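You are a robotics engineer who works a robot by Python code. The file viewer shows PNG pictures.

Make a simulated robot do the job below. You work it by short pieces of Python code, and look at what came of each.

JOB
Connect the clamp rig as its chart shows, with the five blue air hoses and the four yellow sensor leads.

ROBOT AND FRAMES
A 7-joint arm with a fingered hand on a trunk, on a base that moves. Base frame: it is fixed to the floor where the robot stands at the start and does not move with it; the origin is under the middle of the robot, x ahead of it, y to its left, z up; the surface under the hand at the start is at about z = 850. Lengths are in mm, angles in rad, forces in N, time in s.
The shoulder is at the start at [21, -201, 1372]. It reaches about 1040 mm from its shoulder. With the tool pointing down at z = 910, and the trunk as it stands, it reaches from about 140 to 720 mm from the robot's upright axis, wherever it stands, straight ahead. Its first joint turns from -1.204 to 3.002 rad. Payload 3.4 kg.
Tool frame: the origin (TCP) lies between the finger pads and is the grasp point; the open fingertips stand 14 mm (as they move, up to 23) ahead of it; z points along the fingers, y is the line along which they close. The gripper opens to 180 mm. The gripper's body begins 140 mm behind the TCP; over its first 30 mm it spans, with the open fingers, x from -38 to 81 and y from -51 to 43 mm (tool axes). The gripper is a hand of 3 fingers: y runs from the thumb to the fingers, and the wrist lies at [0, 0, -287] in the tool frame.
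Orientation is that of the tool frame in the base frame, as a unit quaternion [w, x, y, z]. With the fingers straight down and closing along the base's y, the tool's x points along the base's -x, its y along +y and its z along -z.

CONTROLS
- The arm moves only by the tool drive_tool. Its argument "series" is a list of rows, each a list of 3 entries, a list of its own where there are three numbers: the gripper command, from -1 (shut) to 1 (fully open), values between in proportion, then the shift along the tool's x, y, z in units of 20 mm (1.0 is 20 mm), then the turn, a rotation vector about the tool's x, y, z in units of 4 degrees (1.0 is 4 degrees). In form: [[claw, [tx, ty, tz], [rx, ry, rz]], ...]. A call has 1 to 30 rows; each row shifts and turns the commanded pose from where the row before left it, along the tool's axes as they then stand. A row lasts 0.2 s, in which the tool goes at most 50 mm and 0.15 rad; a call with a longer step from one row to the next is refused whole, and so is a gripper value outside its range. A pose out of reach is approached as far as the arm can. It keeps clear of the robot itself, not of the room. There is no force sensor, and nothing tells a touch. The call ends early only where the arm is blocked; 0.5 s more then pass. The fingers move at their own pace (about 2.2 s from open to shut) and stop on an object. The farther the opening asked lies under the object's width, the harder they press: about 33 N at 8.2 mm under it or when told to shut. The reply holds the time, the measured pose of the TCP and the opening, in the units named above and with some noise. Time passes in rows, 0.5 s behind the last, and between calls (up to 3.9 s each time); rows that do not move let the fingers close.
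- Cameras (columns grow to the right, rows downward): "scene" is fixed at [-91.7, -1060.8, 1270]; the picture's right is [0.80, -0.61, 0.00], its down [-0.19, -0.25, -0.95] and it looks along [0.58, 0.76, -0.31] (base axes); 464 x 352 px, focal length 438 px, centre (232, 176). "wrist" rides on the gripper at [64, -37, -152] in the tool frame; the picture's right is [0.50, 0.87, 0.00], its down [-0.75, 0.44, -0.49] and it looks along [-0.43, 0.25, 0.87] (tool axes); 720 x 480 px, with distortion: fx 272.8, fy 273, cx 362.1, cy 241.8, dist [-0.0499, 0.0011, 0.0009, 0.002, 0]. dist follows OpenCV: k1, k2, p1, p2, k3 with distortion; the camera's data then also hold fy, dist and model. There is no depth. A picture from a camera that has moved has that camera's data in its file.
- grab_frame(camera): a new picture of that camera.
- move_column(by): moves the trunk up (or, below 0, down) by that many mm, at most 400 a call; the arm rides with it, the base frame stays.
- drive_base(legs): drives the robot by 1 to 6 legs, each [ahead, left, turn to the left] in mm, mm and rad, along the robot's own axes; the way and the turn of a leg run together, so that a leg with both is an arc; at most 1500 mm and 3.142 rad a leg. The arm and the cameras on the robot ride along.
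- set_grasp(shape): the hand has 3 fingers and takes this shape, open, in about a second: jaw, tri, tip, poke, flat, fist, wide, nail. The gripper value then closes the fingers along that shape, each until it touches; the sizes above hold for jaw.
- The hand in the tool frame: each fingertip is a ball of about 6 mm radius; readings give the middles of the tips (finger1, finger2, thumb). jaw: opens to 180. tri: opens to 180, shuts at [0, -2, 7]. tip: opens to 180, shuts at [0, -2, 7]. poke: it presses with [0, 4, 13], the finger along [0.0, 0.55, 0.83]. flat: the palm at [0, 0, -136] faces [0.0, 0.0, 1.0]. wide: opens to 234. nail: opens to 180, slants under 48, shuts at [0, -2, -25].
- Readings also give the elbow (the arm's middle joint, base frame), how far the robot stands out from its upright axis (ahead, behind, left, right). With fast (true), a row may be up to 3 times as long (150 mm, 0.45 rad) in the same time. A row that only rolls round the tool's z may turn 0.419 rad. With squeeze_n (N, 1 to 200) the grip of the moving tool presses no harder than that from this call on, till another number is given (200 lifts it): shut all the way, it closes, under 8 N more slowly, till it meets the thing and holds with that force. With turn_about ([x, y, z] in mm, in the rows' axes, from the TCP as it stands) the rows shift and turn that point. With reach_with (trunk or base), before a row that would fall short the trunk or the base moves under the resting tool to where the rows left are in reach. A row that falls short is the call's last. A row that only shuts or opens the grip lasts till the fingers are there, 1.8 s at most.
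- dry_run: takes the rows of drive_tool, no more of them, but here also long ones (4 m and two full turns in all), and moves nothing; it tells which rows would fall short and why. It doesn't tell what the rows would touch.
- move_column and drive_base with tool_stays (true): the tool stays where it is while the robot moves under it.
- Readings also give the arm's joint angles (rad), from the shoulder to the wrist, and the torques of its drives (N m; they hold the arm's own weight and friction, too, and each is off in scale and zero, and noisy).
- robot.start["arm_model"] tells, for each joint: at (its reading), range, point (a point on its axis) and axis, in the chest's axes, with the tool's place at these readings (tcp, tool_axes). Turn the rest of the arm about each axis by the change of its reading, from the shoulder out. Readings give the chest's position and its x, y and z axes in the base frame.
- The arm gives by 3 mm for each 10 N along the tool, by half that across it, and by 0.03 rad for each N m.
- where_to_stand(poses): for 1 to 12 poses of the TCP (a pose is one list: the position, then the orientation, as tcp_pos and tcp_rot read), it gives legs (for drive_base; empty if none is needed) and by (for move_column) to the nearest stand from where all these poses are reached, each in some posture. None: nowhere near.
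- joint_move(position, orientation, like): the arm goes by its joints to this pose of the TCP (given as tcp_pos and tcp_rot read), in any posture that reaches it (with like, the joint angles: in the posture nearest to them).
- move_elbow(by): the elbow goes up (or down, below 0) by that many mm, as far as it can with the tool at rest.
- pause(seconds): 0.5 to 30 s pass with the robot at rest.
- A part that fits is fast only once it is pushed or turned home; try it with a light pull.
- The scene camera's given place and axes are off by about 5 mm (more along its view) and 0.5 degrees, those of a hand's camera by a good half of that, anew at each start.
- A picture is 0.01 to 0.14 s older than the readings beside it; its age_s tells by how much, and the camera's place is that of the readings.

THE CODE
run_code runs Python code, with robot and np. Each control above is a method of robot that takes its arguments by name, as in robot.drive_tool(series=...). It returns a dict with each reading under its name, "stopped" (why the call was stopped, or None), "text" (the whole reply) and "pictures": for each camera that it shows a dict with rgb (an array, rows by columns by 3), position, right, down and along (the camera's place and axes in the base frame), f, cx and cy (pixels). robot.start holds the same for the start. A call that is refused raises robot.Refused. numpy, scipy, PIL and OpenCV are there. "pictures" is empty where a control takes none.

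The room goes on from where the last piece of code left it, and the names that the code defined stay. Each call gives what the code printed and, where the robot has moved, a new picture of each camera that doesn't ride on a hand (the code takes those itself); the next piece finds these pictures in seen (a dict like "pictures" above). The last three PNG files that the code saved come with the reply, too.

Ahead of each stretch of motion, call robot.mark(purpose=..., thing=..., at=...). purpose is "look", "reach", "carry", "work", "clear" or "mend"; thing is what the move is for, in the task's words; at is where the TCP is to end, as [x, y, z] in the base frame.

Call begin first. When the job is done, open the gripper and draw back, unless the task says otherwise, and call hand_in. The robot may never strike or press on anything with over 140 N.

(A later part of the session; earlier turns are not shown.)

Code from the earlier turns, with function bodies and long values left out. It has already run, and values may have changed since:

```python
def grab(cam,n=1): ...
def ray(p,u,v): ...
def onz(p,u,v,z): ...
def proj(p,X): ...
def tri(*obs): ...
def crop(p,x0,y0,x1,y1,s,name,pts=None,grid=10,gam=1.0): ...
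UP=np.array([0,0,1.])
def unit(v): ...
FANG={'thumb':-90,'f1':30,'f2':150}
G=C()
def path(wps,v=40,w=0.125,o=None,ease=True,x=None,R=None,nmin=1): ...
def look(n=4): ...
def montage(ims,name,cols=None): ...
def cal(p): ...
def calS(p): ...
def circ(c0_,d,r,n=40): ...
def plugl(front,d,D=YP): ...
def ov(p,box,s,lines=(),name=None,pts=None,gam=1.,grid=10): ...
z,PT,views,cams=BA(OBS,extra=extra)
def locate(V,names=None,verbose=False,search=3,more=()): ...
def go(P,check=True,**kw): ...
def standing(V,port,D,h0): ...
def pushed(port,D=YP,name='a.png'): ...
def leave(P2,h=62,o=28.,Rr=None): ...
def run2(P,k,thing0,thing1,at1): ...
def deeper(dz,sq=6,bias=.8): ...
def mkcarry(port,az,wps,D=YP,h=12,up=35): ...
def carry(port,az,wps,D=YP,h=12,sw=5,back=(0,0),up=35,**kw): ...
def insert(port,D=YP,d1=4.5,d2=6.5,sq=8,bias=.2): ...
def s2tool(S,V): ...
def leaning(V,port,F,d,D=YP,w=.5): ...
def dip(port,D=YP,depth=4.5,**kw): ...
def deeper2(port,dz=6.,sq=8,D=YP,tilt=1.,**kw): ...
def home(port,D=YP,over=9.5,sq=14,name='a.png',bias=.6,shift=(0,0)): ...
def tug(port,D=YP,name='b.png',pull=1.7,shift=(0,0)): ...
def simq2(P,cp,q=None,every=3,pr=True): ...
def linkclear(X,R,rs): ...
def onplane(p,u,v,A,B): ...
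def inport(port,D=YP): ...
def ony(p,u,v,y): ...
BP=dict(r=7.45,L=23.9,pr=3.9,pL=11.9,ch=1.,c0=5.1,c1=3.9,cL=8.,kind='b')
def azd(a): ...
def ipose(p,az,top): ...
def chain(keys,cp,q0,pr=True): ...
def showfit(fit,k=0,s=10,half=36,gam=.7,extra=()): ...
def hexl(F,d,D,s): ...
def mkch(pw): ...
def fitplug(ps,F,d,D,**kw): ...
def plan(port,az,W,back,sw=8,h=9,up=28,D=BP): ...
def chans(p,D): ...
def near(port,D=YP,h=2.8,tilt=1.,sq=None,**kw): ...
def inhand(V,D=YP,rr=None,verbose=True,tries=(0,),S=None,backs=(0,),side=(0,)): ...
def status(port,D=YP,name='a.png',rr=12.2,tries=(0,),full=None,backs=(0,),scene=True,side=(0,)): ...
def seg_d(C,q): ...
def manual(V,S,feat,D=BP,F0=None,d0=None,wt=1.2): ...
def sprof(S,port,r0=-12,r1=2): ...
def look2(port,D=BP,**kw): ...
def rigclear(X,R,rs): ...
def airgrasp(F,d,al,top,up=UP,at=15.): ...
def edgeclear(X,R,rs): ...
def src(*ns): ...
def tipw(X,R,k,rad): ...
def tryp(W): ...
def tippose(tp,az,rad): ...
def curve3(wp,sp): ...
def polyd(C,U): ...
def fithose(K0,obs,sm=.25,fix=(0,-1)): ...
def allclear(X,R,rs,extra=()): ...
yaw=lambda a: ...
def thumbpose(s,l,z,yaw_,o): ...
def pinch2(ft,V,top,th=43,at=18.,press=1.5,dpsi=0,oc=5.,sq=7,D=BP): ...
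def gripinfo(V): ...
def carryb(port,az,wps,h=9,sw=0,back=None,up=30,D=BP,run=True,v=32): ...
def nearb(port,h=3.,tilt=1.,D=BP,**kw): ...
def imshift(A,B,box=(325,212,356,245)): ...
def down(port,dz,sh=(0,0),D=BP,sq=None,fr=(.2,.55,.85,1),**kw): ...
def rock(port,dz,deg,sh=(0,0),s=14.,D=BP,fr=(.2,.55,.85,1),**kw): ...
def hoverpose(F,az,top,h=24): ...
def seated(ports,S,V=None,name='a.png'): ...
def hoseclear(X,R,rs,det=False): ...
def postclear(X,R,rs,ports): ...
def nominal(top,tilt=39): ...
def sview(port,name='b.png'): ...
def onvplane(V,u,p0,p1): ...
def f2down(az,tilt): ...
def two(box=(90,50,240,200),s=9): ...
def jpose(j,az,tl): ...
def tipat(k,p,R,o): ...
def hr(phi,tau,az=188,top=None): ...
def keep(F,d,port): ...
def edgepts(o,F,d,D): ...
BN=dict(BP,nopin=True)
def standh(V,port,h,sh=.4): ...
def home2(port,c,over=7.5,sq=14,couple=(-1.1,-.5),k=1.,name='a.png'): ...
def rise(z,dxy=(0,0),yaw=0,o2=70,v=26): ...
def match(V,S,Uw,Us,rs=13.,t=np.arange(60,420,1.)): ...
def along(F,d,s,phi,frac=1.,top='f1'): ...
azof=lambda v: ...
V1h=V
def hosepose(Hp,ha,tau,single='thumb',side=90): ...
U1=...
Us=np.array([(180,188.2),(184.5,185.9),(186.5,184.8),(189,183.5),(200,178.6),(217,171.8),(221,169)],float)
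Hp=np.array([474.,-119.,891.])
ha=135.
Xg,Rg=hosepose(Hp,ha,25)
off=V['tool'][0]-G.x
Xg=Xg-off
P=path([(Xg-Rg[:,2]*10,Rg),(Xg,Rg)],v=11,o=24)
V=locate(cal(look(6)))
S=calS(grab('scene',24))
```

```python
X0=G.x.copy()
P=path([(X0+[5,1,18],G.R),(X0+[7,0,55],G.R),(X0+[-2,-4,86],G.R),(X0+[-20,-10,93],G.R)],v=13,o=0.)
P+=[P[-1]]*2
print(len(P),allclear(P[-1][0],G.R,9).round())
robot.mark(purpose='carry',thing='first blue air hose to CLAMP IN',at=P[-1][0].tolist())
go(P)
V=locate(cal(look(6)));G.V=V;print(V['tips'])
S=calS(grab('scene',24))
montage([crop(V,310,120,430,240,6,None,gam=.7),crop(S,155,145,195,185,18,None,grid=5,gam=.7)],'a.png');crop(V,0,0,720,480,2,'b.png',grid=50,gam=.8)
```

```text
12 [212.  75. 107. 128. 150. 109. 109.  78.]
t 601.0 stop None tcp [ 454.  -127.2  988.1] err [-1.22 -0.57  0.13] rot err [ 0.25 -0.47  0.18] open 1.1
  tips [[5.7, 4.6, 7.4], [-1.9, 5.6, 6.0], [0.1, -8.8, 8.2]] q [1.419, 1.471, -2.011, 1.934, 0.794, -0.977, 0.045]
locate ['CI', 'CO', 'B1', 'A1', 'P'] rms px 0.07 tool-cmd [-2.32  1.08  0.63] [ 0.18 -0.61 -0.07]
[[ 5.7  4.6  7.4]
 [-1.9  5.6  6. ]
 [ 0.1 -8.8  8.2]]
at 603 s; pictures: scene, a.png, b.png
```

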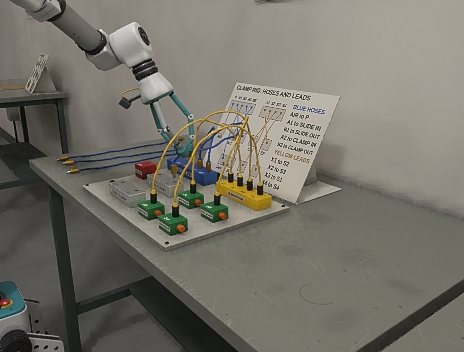

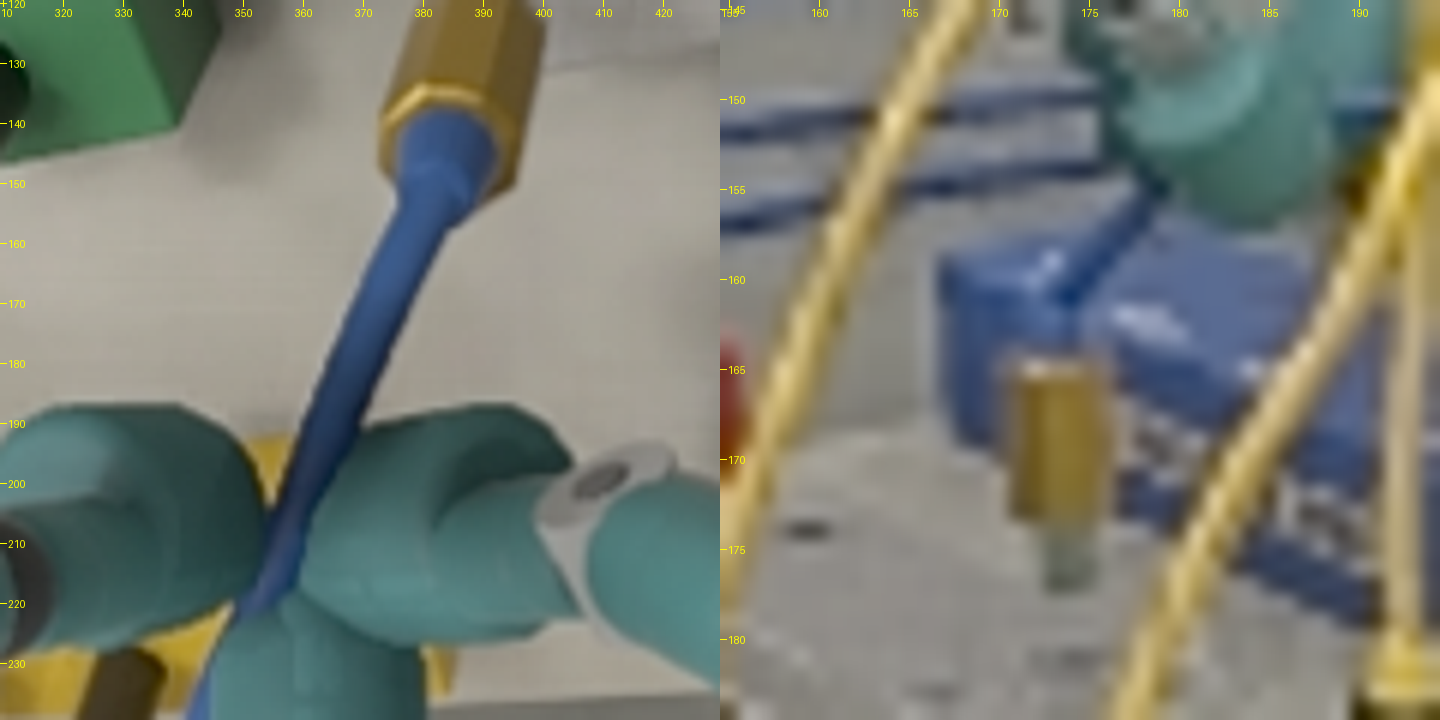

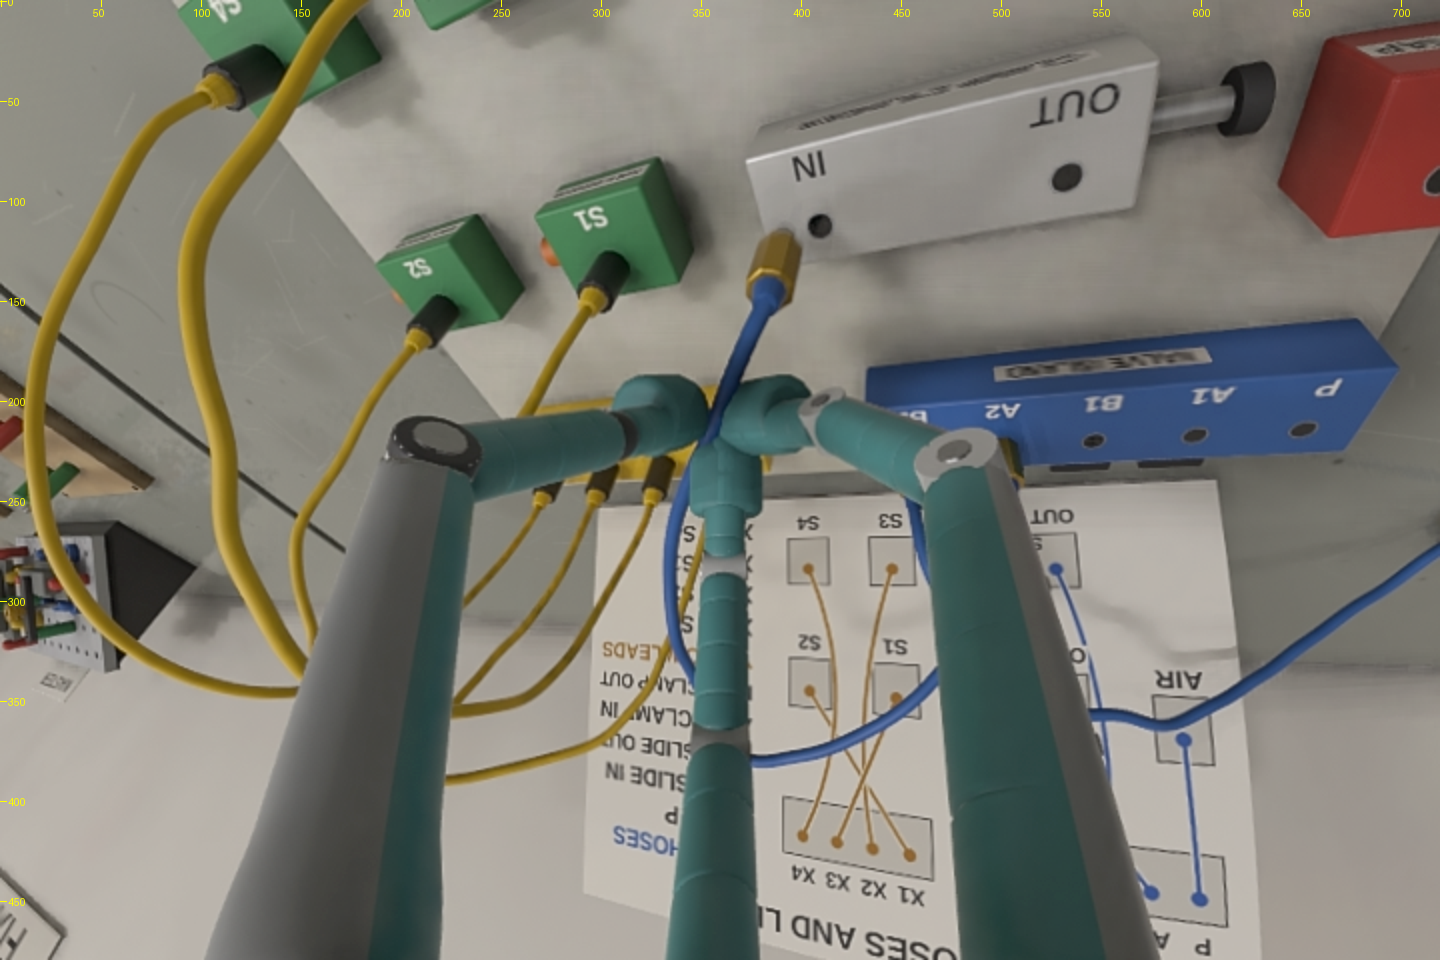

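```python
def hang(port,F0,D=BP,name='a.png',n=6):
    V=locate(cal(look(n)));S=calS(grab('scene',24));G.V,G.S=V,S
    ft=fitplug([V,S],F0,-UP,D,prior=lambda F,d:d[:2]/.03,rngs=(3,2.5,2,1.5,1.5));G.hf=ft;G.pin=ft['F']+ft['d']*D['pL']
    print('pin-port',G.pin-PT[port],'d',ft['d'],ft['sd'],ft['n'],round(ft['rms'],2))
    u=proj(S,PT[port])[0].round()
    montage([showfit(ft,s=10,half=36,extra=[circ(PT[port],UP,4.3)]),ov(S,(u[0]-12,u[1]-19,u[0]+12,u[1]+5),30,plugl(ft['F'],ft['d'],D)+[circ(PT[port],UP,4.3)],gam=.8,grid=2)],name);return ft
F0=tri([(V,(384,143)),(S,(173.5,165))]) if False else None
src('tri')
a=[cal(look(1)) for i in range(3)]
print([np.abs(b['rgb'][110:160,370:402].astype(float)-V['rgb'][110:160,370:402]).mean().round(1) for b in a])
```

```text
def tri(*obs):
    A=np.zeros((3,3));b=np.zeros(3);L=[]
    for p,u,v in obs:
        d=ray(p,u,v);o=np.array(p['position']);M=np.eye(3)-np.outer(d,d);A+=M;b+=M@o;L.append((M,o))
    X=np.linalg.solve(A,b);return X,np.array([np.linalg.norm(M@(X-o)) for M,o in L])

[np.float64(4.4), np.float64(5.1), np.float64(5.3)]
at 603 s; pictures: none, as the robot has not moved
```

```python
X,e=tri((V,384.5,143.5),(S,173.5,165));print(X,e)
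ft=hang('CI',X-UP*23.7)
```

```text
[ 428.99 -109.08  945.27] [0.07 0.07]
locate ['CI', 'CO', 'B1', 'A1', 'P'] rms px 0.07 tool-cmd [-2.28  1.12  0.66] [ 0.18 -0.61 -0.07]
pin-port [ -5.87 -10.38  15.29] d [ 0.01 -0.01 -1.  ] [0.09 0.08 0.16 0.   0.  ] [93, 99] 0.3
at 603 s; pictures: a.png
```

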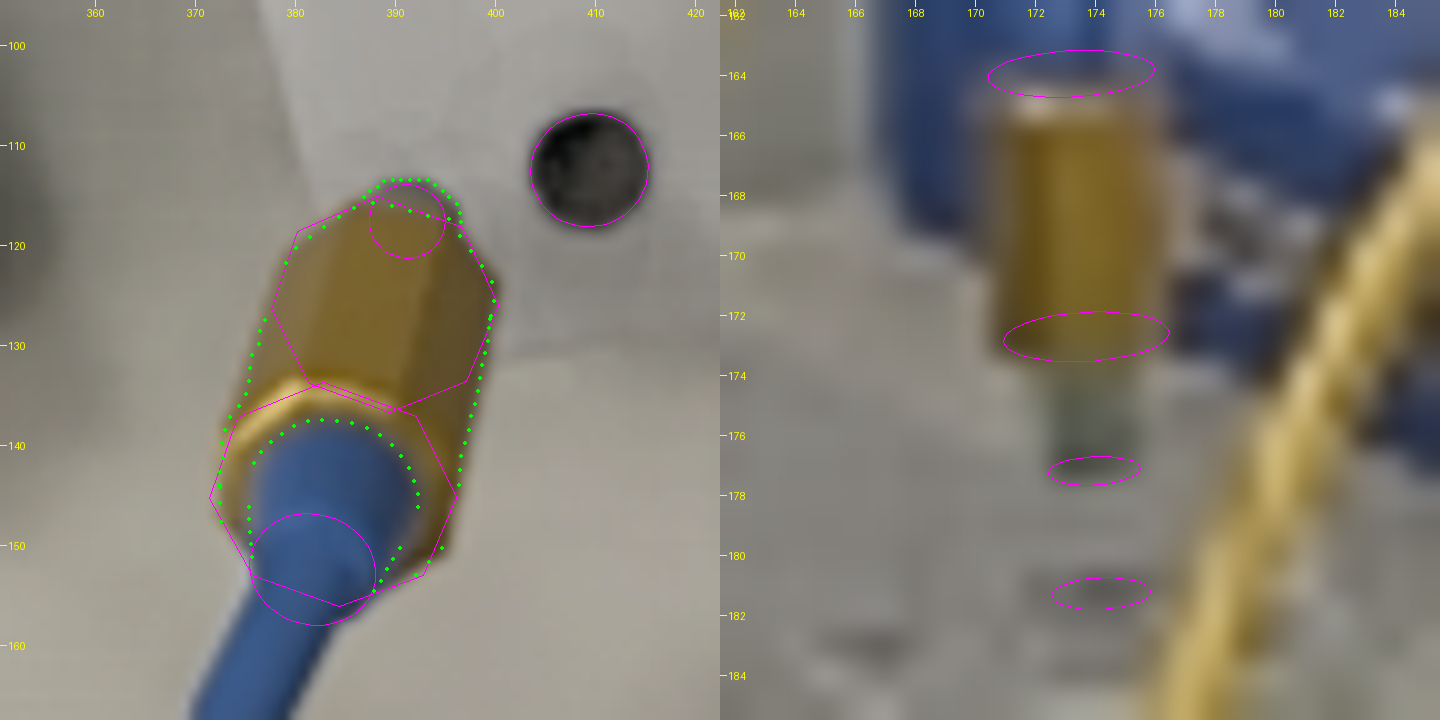

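```python
e=G.pin-PT['CI'];D_=np.array([-e[0]-1.0,-e[1],3.5-e[2]])
robot.mark(purpose='work',thing='first blue air hose into CI',at=(G.x+D_-UP*10).tolist())
X0=G.x.copy();x0=G.V['tool'][0].copy()
go([(X0+D_*[a,a,b],G.R,0.) for a,b in((.2,.1),(.55,.35),(.85,.7),(1,1),(1,1))])
ft=hang('CI',G.hf['F']+D_+[1,0,0])
```

```text
t 604.4 stop None tcp [ 458.  -115.6  974.4] err [-2.09  0.65 -1.78] rot err [ 0.31 -0.62  0.21] open 1.1
  tips [[5.7, 4.6, 7.4], [-1.9, 5.6, 6.0], [0.1, -8.8, 8.2]] q [1.395, 1.438, -2.016, 1.92, 0.771, -0.969, 0.087]
locate ['CO', 'B1', 'A1', 'P'] rms px 0.06 tool-cmd [-2.31  0.89 -0.21] [ 0.18 -0.63 -0.09]
pin-port [-2.11  1.48  2.65] d [-0.04  0.01 -1.  ] [0.11 0.08 0.18 0.   0.  ] [93, 93] 0.4
at 605 s; pictures: scene, a.png
```

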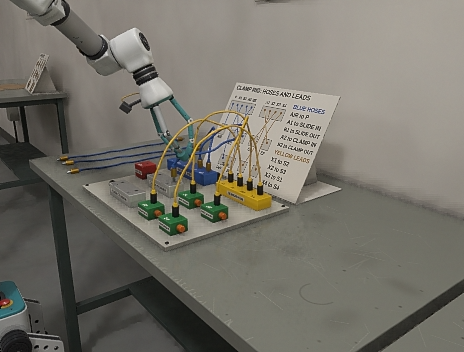

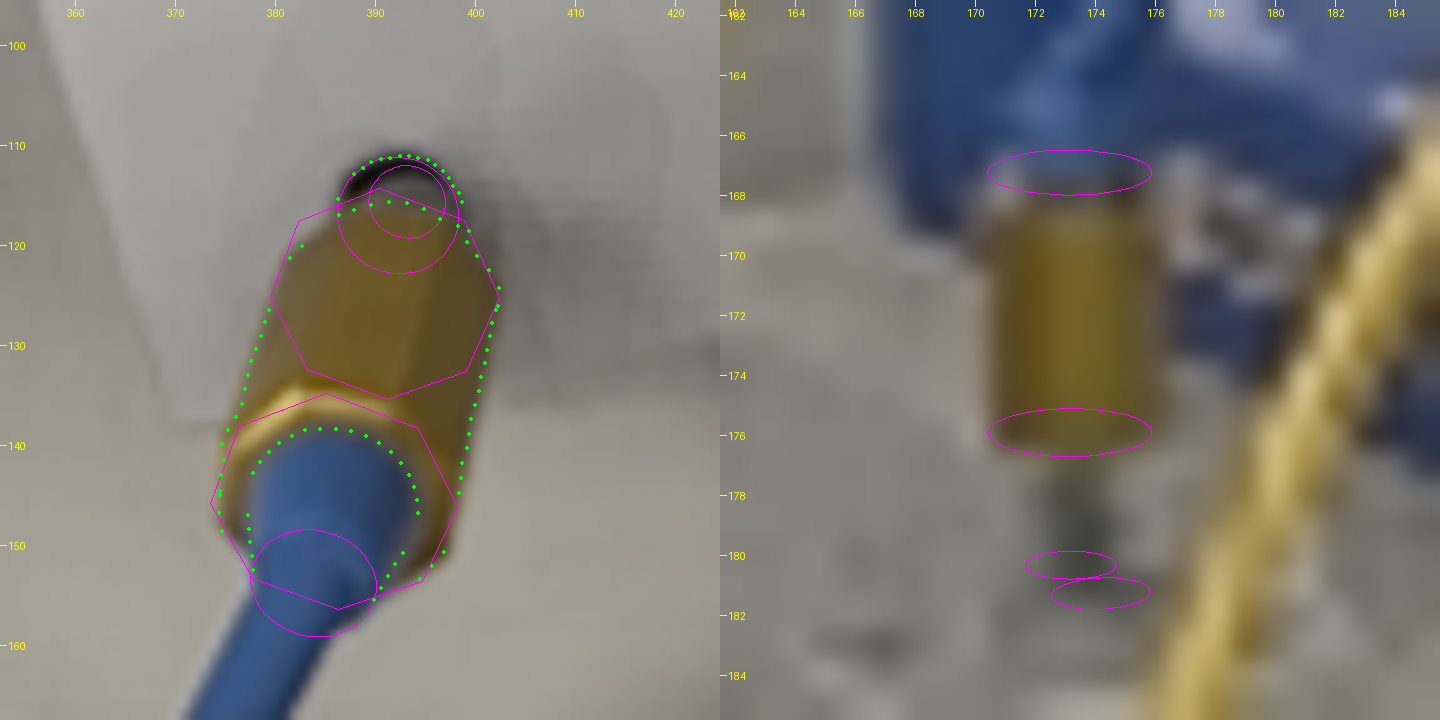

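```python
print('dead reckoning',e+G.V['tool'][0]-x0)
def hang(port,F0,D=BN,name='a.png',n=6,sd=.004,new=True):
    if new:V=locate(cal(look(n)));S=calS(grab('scene',32));G.V,G.S=V,S
    V,S=G.V,G.S
    ft=fitplug([V,S],F0,-UP,D,prior=lambda F,d:d[:2]/sd,rngs=(3,2.5,2,1.5,1.5));G.hf=ft;G.pin=ft['F']+ft['d']*D['pL']
    print('pin-port',G.pin-PT[port],'d',ft['d'],ft['sd'],ft['n'],round(ft['rms'],2))
    u=proj(S,PT[port])[0].round()
    montage([showfit(ft,s=10,half=36,extra=[circ(PT[port],UP,4.3)]),ov(S,(u[0]-12,u[1]-19,u[0]+12,u[1]+5),30,plugl(ft['F'],ft['d'],D)+[circ(PT[port],UP,4.3)],gam=.8,grid=2)],name);return ft
ft=hang('CI',G.hf['F'],new=False,sd=.001)
x,R=G.V['tool'];print('view dir',unit(PT['CI']-G.V['position']))
```

```text
dead reckoning [-1.03 -0.23  2.63]
pin-port [-0.9   1.32  3.02] d [-0. -0. -1.] [0.1  0.06 0.18 0.   0.  ] [78, 67] 0.3
view dir [ 0.41 -0.21 -0.89]
at 605 s; pictures: a.png
```

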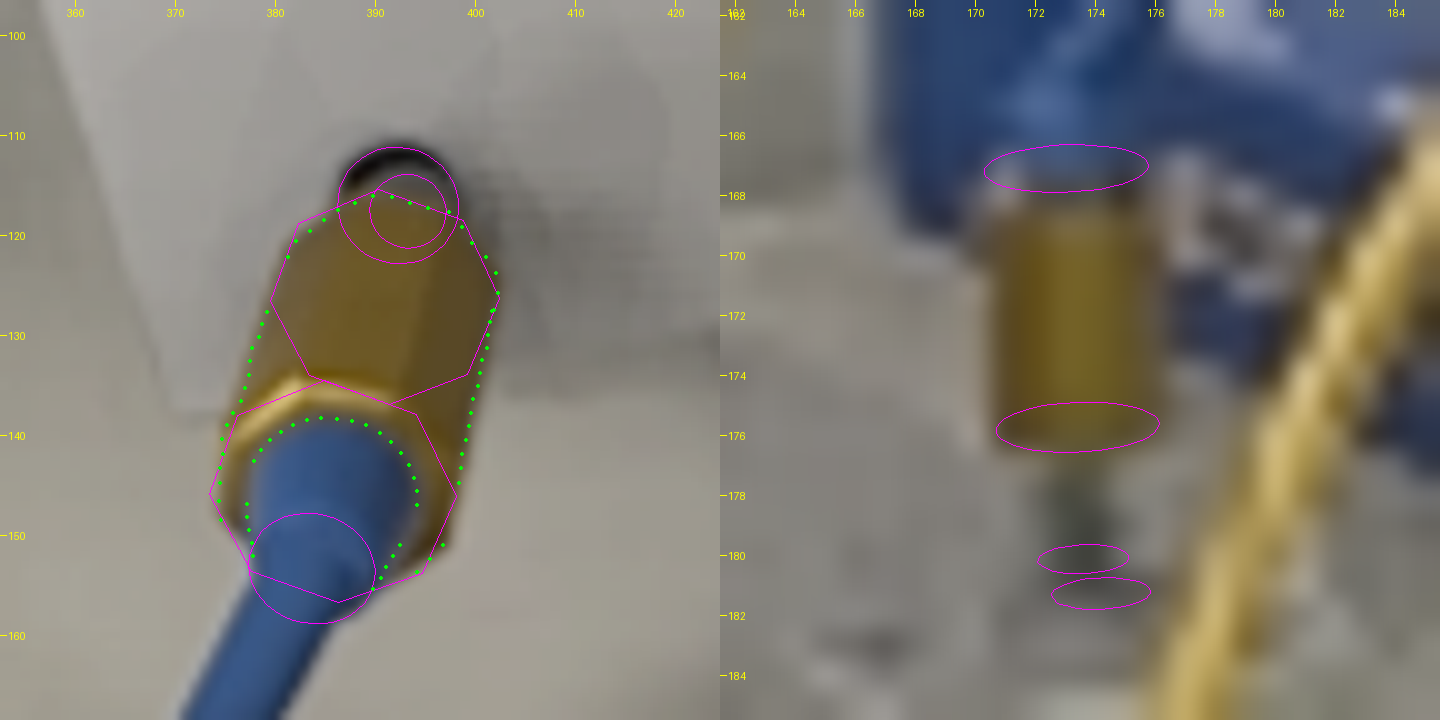

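```python
X0=G.x.copy();x0=G.V['tool'][0].copy();V0=G.V;s_=np.array([.6,-1.0,0])
go([(X0+s_*a-UP*b,G.R,0.) for a,b in((.8,.3),(1,1.3),(1,3.2),(1,5.5),(1,7.5),(1,9))])
ft=hang('CI',G.hf['F']+s_-UP*8,sd=.03);print(G.V['tool'][0]-x0)
```

```text
t 606.3 stop None tcp [ 459.4 -117.7  967.4] err [-1.29 -0.45  0.22] rot err [ 0.25 -0.47  0.18] open 1.1
  tips [[5.7, 4.6, 7.4], [-1.9, 5.6, 6.0], [0.1, -8.8, 8.2]] q [1.422, 1.422, -2.073, 1.901, 0.757, -0.941, 0.11]
locate ['CO', 'B1', 'A1', 'P'] rms px 0.06 tool-cmd [-2.28  0.92  0.18] [ 0.17 -0.68 -0.09]
pin-port [-4.09 -8.93 -0.21] d [-0.08 -0.29 -0.95] [0. 0. 0. 0. 0.] [67, 72] 0.53
[ 0.63 -0.97 -8.61]
at 606 s; pictures: scene, a.png
```

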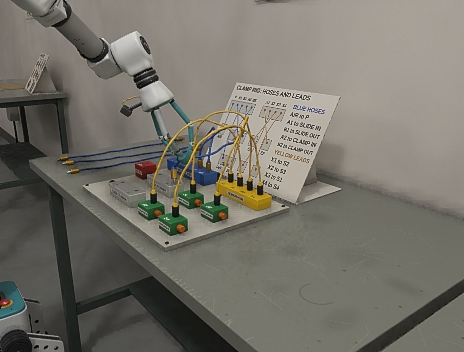

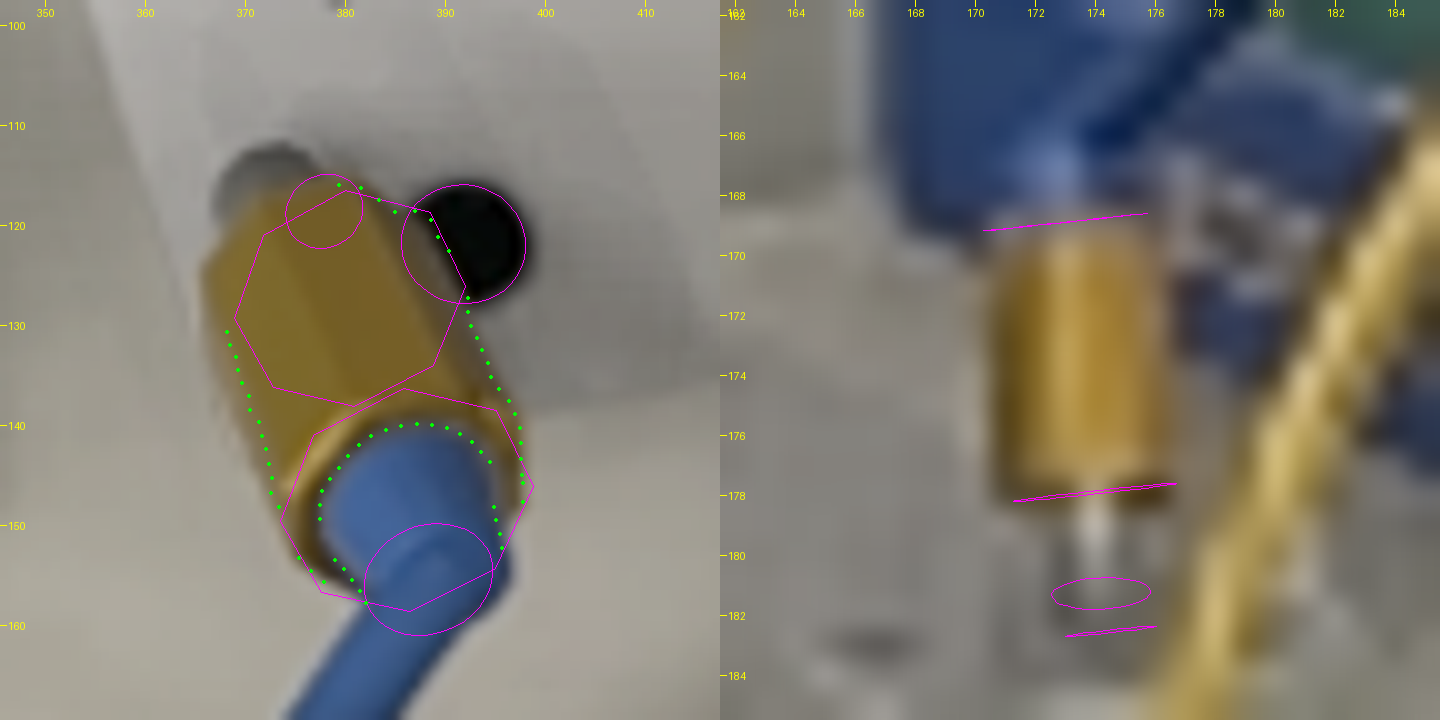

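```python
V,S=G.V,G.S
pt=onz(V,372.5,117,897+1.3);top=tri((V,386,147.5),(S,173.3,170))[0];print(pt-PT['CI'],top-PT['CI'],np.linalg.norm(top-pt))
d0=unit(pt-top)
ft=fitplug([V,S],pt-d0*12.2,d0,BP,prior=lambda F,d:np.r_[((F+d*12.2)[2]-897-1.)/.3],rngs=(3,2.5,2,1.5,1.5));G.hf=ft
pin=ft['F']+ft['d']*12.2;J=ft['F']-ft['d']*31.7;print('pin',pin-PT['CI'],'J',J-PT['CI'],ft['d'],ft['n'],ft['rms'])
u=proj(S,PT['CI'])[0].round()
montage([showfit(ft,s=10,half=36,extra=[circ(PT['CI'],UP,4.3)]),ov(S,(u[0]-12,u[1]-19,u[0]+12,u[1]+5),30,plugl(ft['F'],ft['d'],BP)+[circ(PT['CI'],UP,4.3)],gam=.8,grid=2)],'a.png')
```

```text
[ -6.66 -11.87   1.31] [-0.36  0.82 31.35] 33.21706426261175
pin [ -6.71 -12.46   0.15] J [ 0.59  4.09 40.15] [-0.17 -0.38 -0.91] [95, 77] 0.34286182578482166
at 606 s; pictures: a.png
```

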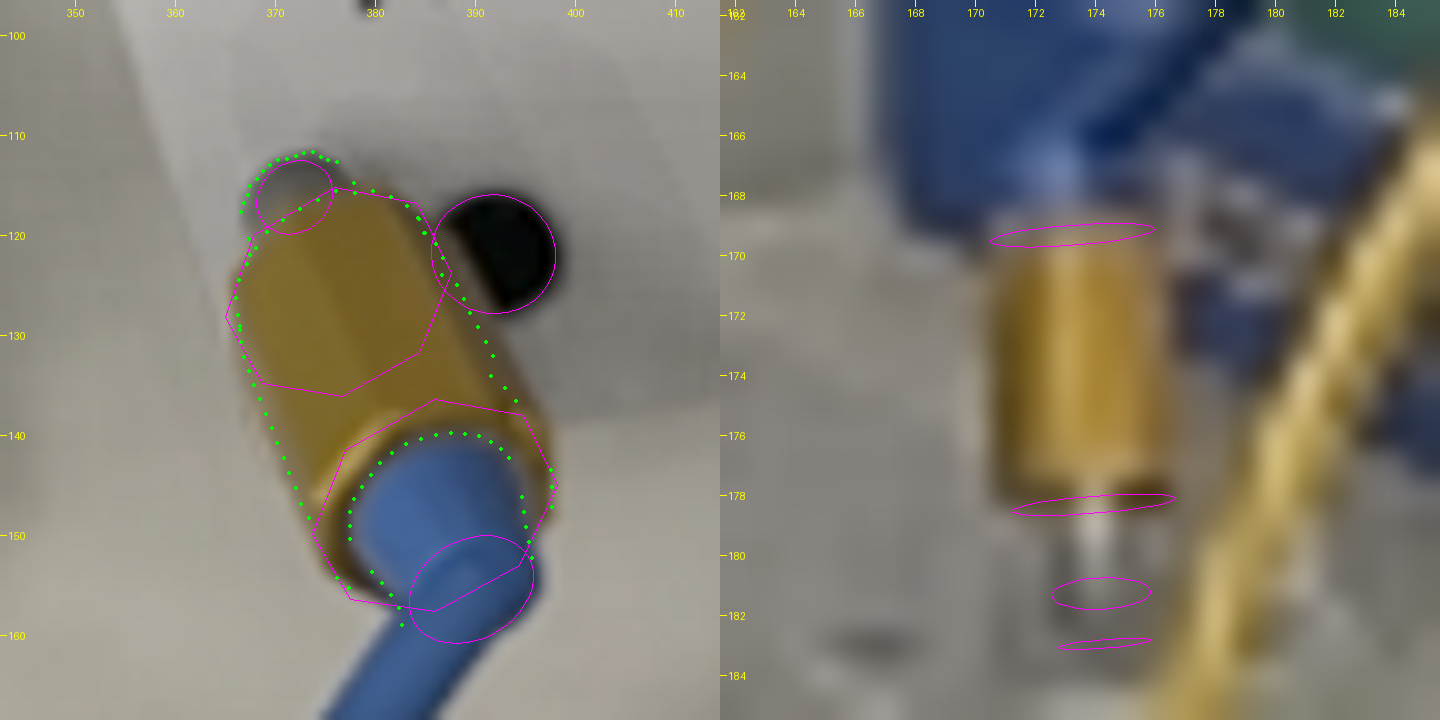

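```python
def leanfit(port,pin0,d0,D=BN,zs=2.,name='a.png',xy=3.):
    V=locate(cal(look(6)));S=calS(grab('scene',32));G.V,G.S=V,S;best=None
    for p0,dd in zip(np.atleast_2d(pin0),np.atleast_2d(d0)):
        p0=PT[port]+p0;dd=unit(dd)
        ft=fitplug([V,S],p0-dd*12.2,dd,D,prior=lambda F,d:((F+d*12.2)-p0)/[xy,xy,zs],rngs=(3,3,2.5,2,1.5,1.5));sc=sum(ft['n'])/(1+(ft['rms']/.3)**2)
        if best is None or sc>best[0]:best=(sc,ft)
    ft=G.hf=best[1];G.pin=ft['F']+ft['d']*12.2;G.J=ft['F']-ft['d']*31.7;print('pin',G.pin-PT[port],'J',G.J-PT[port],ft['d'],'lean %.0f'%np.degrees(np.arccos(-ft['d'][2])),ft['n'],round(ft['rms'],2))
    u=proj(S,PT[port])[0].round()
    montage([showfit(ft,s=10,half=36,extra=[circ(PT[port],UP,4.3)]),ov(S,(u[0]-12,u[1]-19,u[0]+12,u[1]+5),30,plugl(ft['F'],ft['d'],BP)+[circ(PT[port],UP,4.3)],gam=.8,grid=2)],name);return ft
X0=G.x.copy();D_=np.array([6.,9.,2.])
go([(X0+D_*t,G.R,0.) for t in(.12,.32,.52,.72,.9,1)])
ft=leanfit('CI',[(0,0,-2),(-1.5,-3,0)],[(-.17,-.3,-.94),(-.17,-.33,-.93)])
```

```text
t 607.9 stop None tcp [ 465.6 -106.2  967.9] err [-1.09  2.05 -1.28] rot err [ 0.25 -0.47  0.18] open 1.1
  tips [[5.7, 4.6, 7.4], [-1.9, 5.6, 6.0], [0.1, -8.8, 8.2]] q [1.421, 1.401, -2.066, 1.902, 0.763, -0.956, 0.124]
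locate ['CO', 'B1', 'A1', 'P'] rms px 0.07 tool-cmd [-1.19  1.01 -0.2 ] [ 0.19 -0.59 -0.11]
pin [ 5.46 -2.58  0.26] J [ 7.69 12.65 41.37] [-0.05 -0.35 -0.94] lean 21 [71, 63] 0.4
at 609 s; pictures: scene, a.png
```

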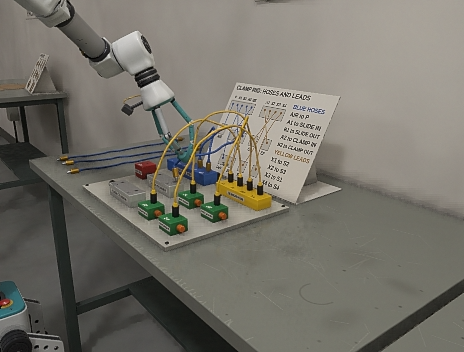

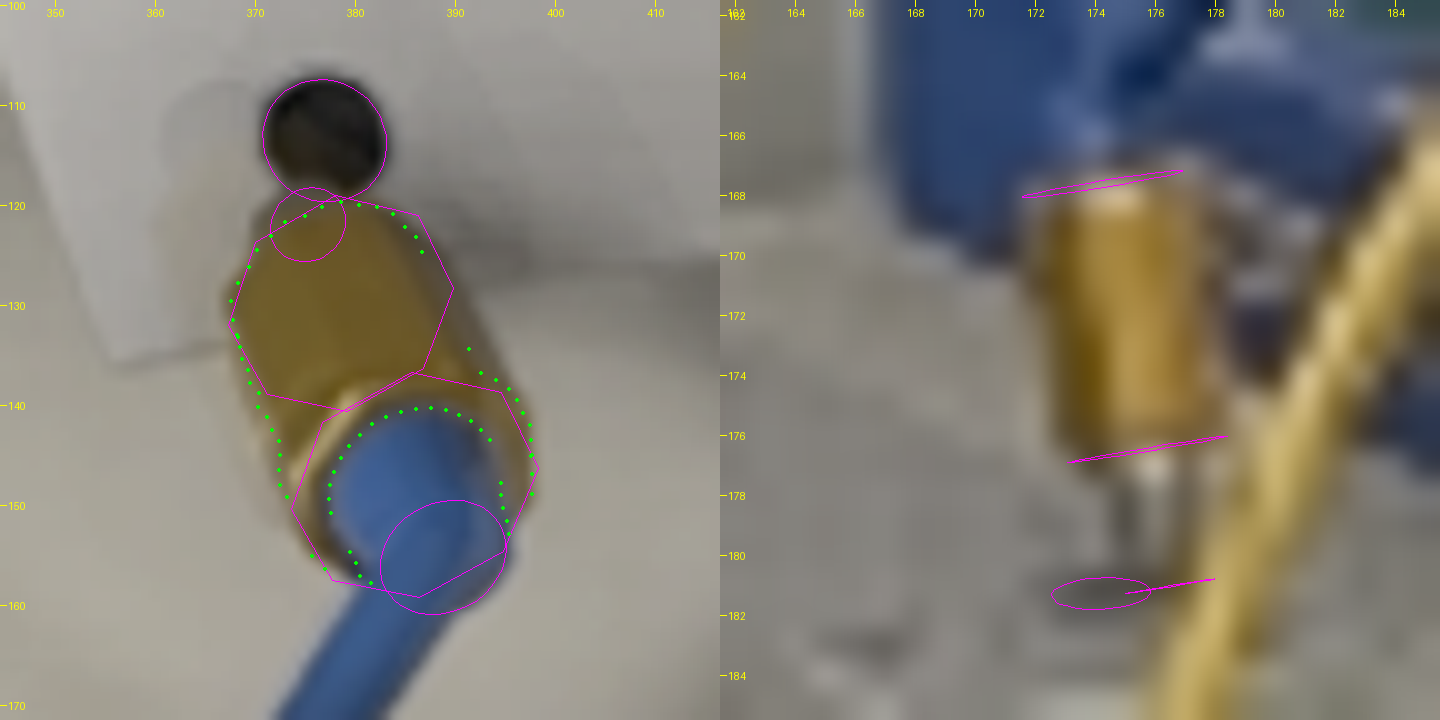

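```python
ft=leanfit('CI',[G.pin-PT['CI']],[ft['d']]);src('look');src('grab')
```

```text
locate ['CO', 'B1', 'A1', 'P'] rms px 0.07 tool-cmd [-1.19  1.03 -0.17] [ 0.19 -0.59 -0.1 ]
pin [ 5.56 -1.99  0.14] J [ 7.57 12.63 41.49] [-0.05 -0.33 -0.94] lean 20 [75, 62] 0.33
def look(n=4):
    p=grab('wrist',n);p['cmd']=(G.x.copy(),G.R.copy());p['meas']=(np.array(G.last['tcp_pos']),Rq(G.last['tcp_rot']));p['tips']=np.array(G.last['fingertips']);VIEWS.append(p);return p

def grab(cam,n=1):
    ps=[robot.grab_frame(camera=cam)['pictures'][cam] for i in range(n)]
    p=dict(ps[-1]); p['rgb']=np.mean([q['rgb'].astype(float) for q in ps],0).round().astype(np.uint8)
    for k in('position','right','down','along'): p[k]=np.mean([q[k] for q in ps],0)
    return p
at 609 s; pictures: a.png
```

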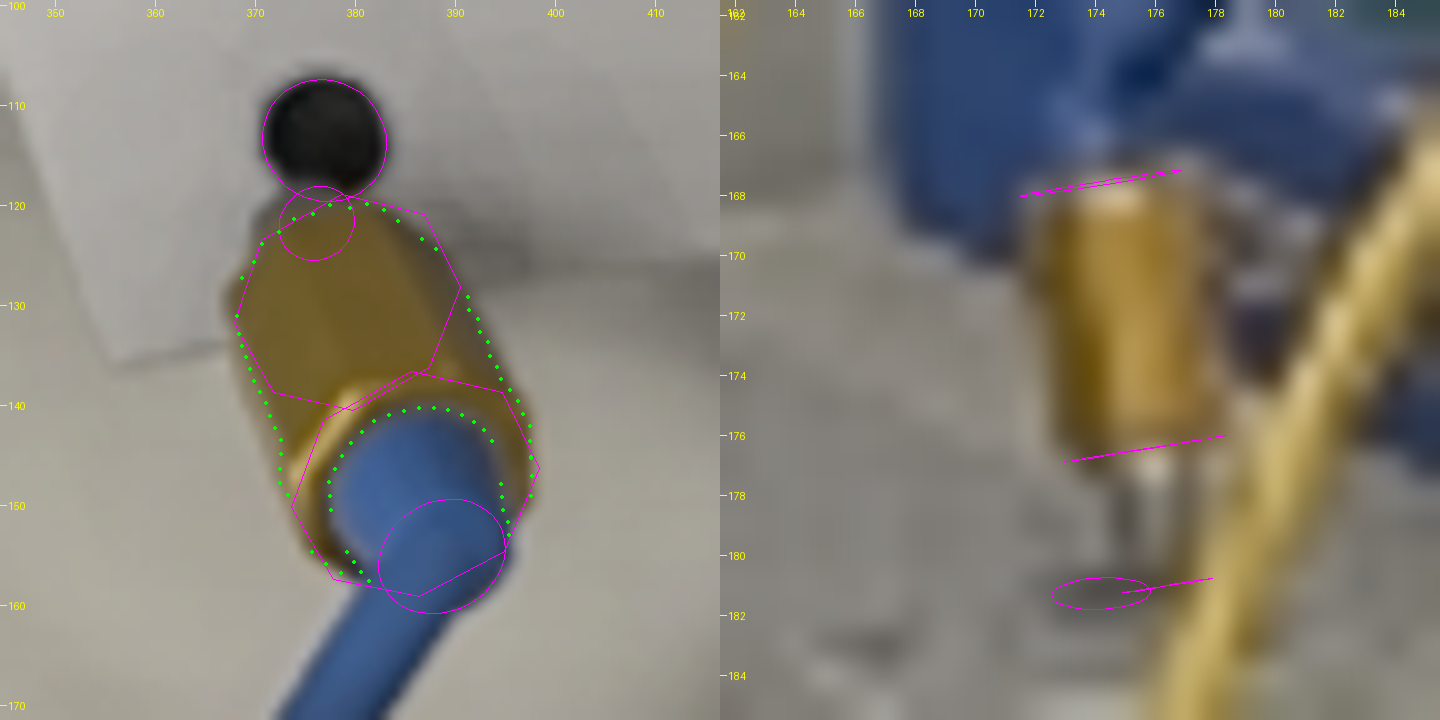

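```python
Xt=G.x-np.array([6.,9.,2.])+UP*9-UP*1.0+np.array([-.8,.3,0])
X0=G.x.copy();D_=Xt-X0
go([(X0+D_*[a,a,b],G.R,0.) for a,b in((.1,.12),(.3,.35),(.55,.6),(.78,.8),(.93,.93),(1,1))])
a=look(1)
ft=hang('CI',PT['CI']+UP*13.7,sd=.02)
montage([crop(v,360,100,420,165,10,None,gam=.7) for v in(a,G.V)],'b.png')
```

```text
t 610.2 stop None tcp [ 459.4 -115.3  973.9] err [-0.49  1.65 -1.28] rot err [ 0.31 -0.62  0.21] open 1.1
  tips [[5.7, 4.6, 7.4], [-1.9, 5.6, 6.0], [0.1, -8.8, 8.2]] q [1.426, 1.431, -2.058, 1.915, 0.77, -0.958, 0.096]
locate ['CO', 'B1', 'A1', 'P'] rms px 0.07 tool-cmd [-1.35  1.32 -0.28] [ 0.21 -0.61 -0.1 ]
pin-port [0.42 1.15 2.08] d [ 0.01 -0.   -1.  ] [0.12 0.09 0.19 0.01 0.  ] [78, 72] 0.24
at 612 s; pictures: scene, a.png, b.png
```

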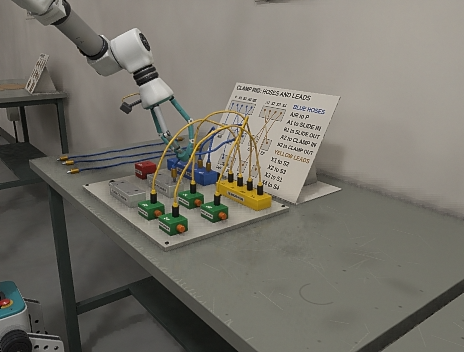

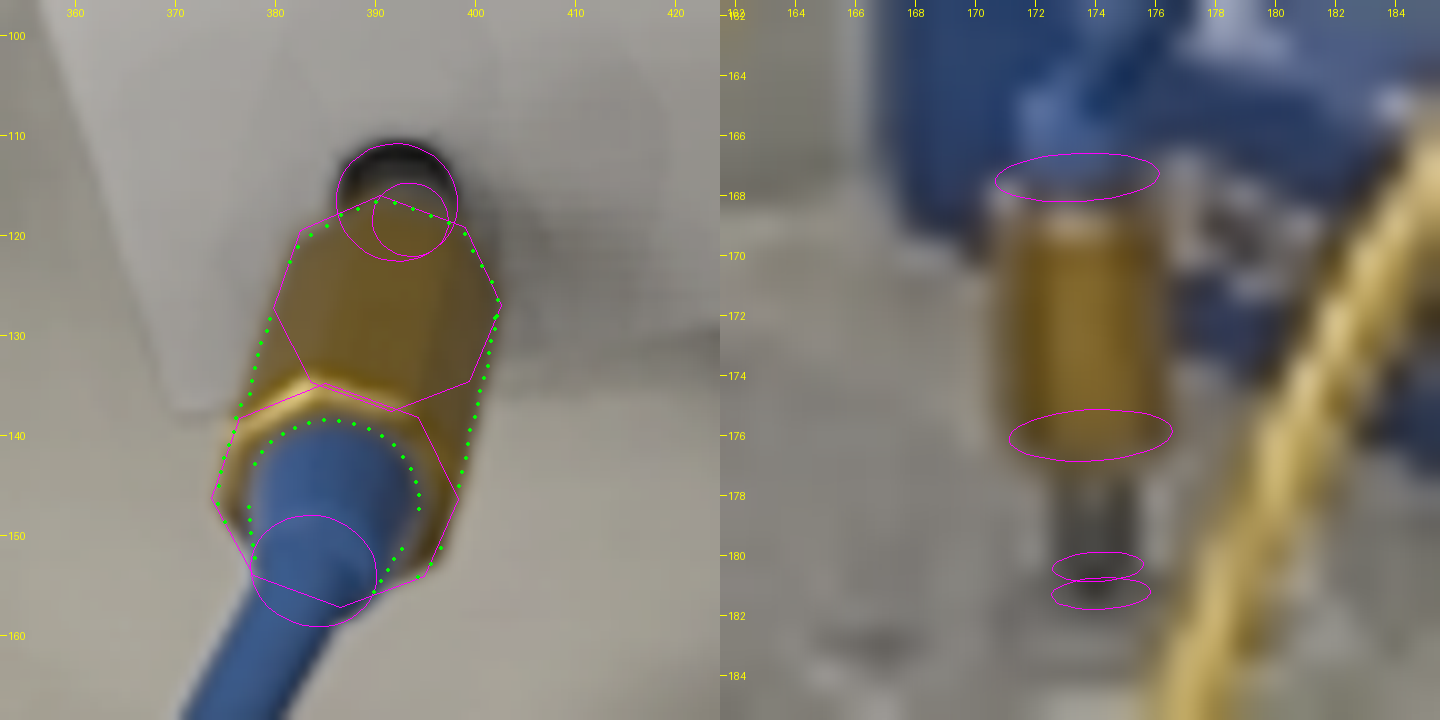

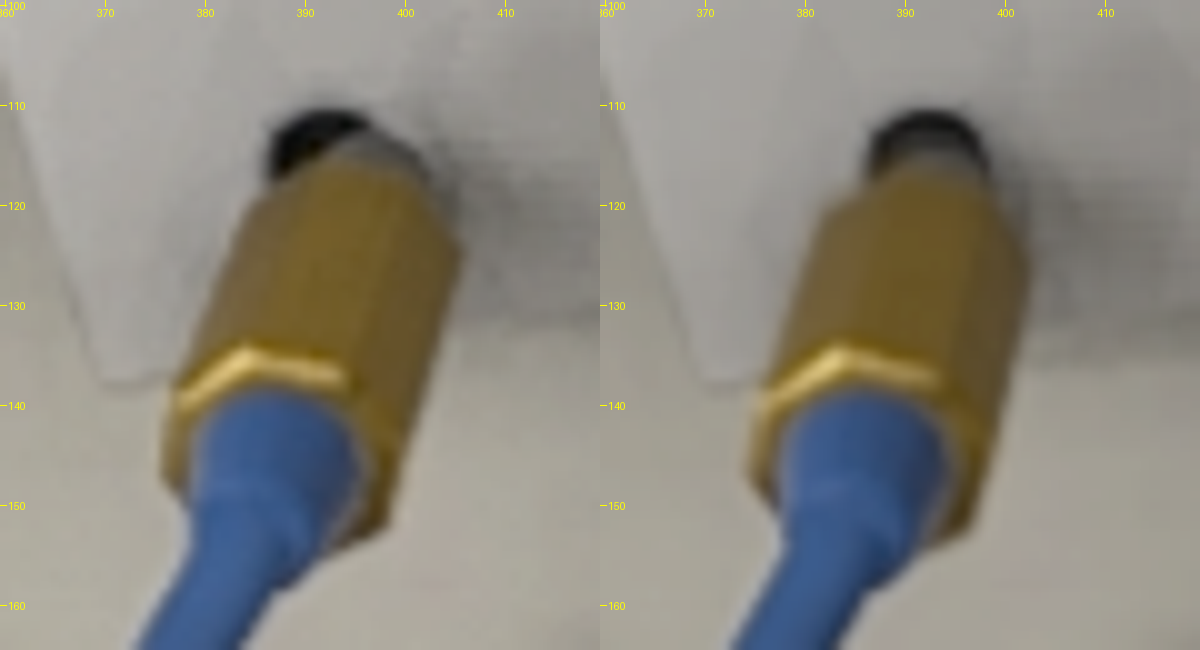

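```python
X0=G.x.copy();x0=G.V['tool'][0].copy();V0=G.V;s_=np.array([-.7,-.85,0])
go([(X0+s_*a-UP*b,G.R,0.) for a,b in((.25,0),(.55,0),(.85,.1),(1,.2),(1,.4),(1,.9),(1,1.7),(1,2.6),(1,3.5),(1,4.3))])
a=look(1)
ft=hang('CI',PT['CI']+UP*9.7,sd=.04);print(G.V['tool'][0]-x0)
montage([crop(v,360,100,420,165,8,None,gam=.7) for v in(V0,a,G.V)],'b.png')
```

```text
t 614.4 stop None tcp [ 457.3 -118.6  969.9] err [-1.89 -0.8  -0.98] rot err [ 0.25 -0.47  0.18] open 1.1
  tips [[5.7, 4.6, 7.4], [-1.9, 5.6, 6.0], [0.1, -8.8, 8.2]] q [1.419, 1.431, -2.059, 1.908, 0.764, -0.948, 0.099]
locate ['CO', 'B1', 'A1', 'P'] rms px 0.08 tool-cmd [-1.64  0.64  0.02] [ 0.24 -0.59 -0.12]
pin-port [-3.68  1.1  -0.47] d [-0.06 -0.01 -1.  ] [0.14 0.1  0.2  0.01 0.  ] [78, 72] 0.32
[-0.99 -1.53 -4.  ]
at 614 s; pictures: scene, a.png, b.png
```

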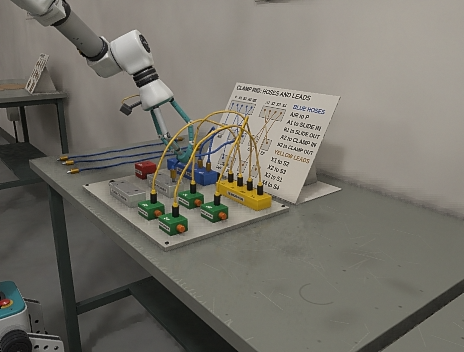

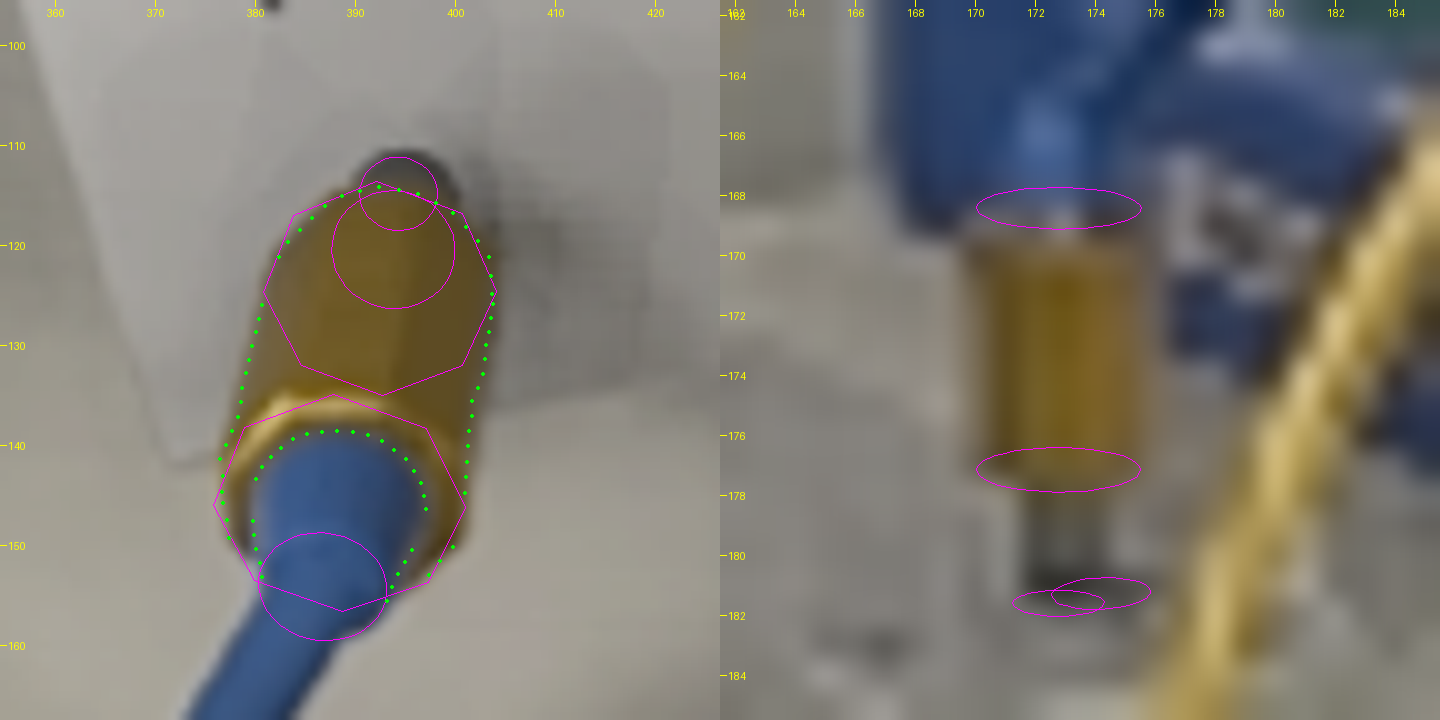

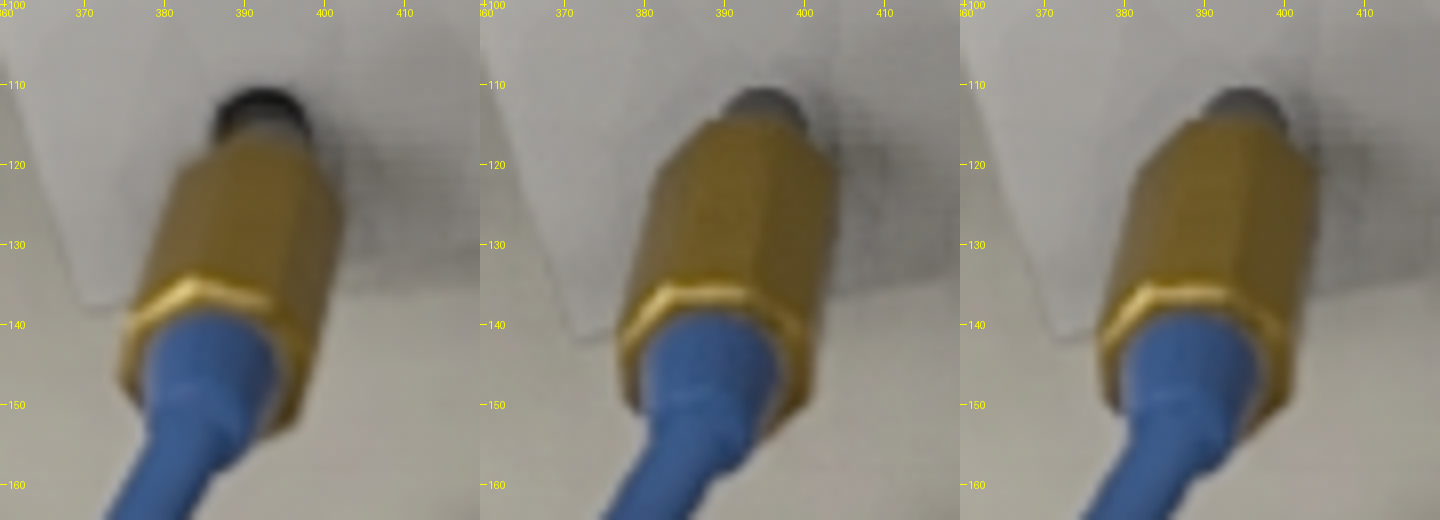

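```python
X0=G.x.copy();x0=G.V['tool'][0].copy();V0=G.V;D_=np.array([9.5,-3.,0])
go([(X0+D_*t,G.R,0.) for t in(.12,.32,.52,.72,.9,1)])
a=look(1)
ft=leanfit('CI',[(0,0,-1.5),(-3,1,-.5)],[(-.2,.04,-.97),(-.26,.06,-.96)]);print(G.V['tool'][0]-x0)
montage([crop(v,360,90,420,165,8,None,gam=.7) for v in(V0,a,G.V)],'b.png')
```

```text
t 616.0 stop None tcp [ 468.2 -120.   968.2] err [-0.49  0.8  -2.68] rot err [ 0.31 -0.62  0.21] open 1.1
  tips [[5.7, 4.6, 7.4], [-1.9, 5.6, 6.0], [0.1, -8.8, 8.2]] q [1.417, 1.408, -2.053, 1.876, 0.782, -0.941, 0.087]
locate ['CO', 'B1', 'A1', 'P'] rms px 0.05 tool-cmd [-1.3   1.17 -0.93] [ 0.21 -0.63 -0.1 ]
pin [-3.33  1.92 -0.32] J [ 7.95 -2.5  41.88] [-0.26  0.1  -0.96] lean 16 [78, 70] 0.28
[ 9.84 -2.47 -0.95]
at 631 s; pictures: scene, a.png, b.png
```

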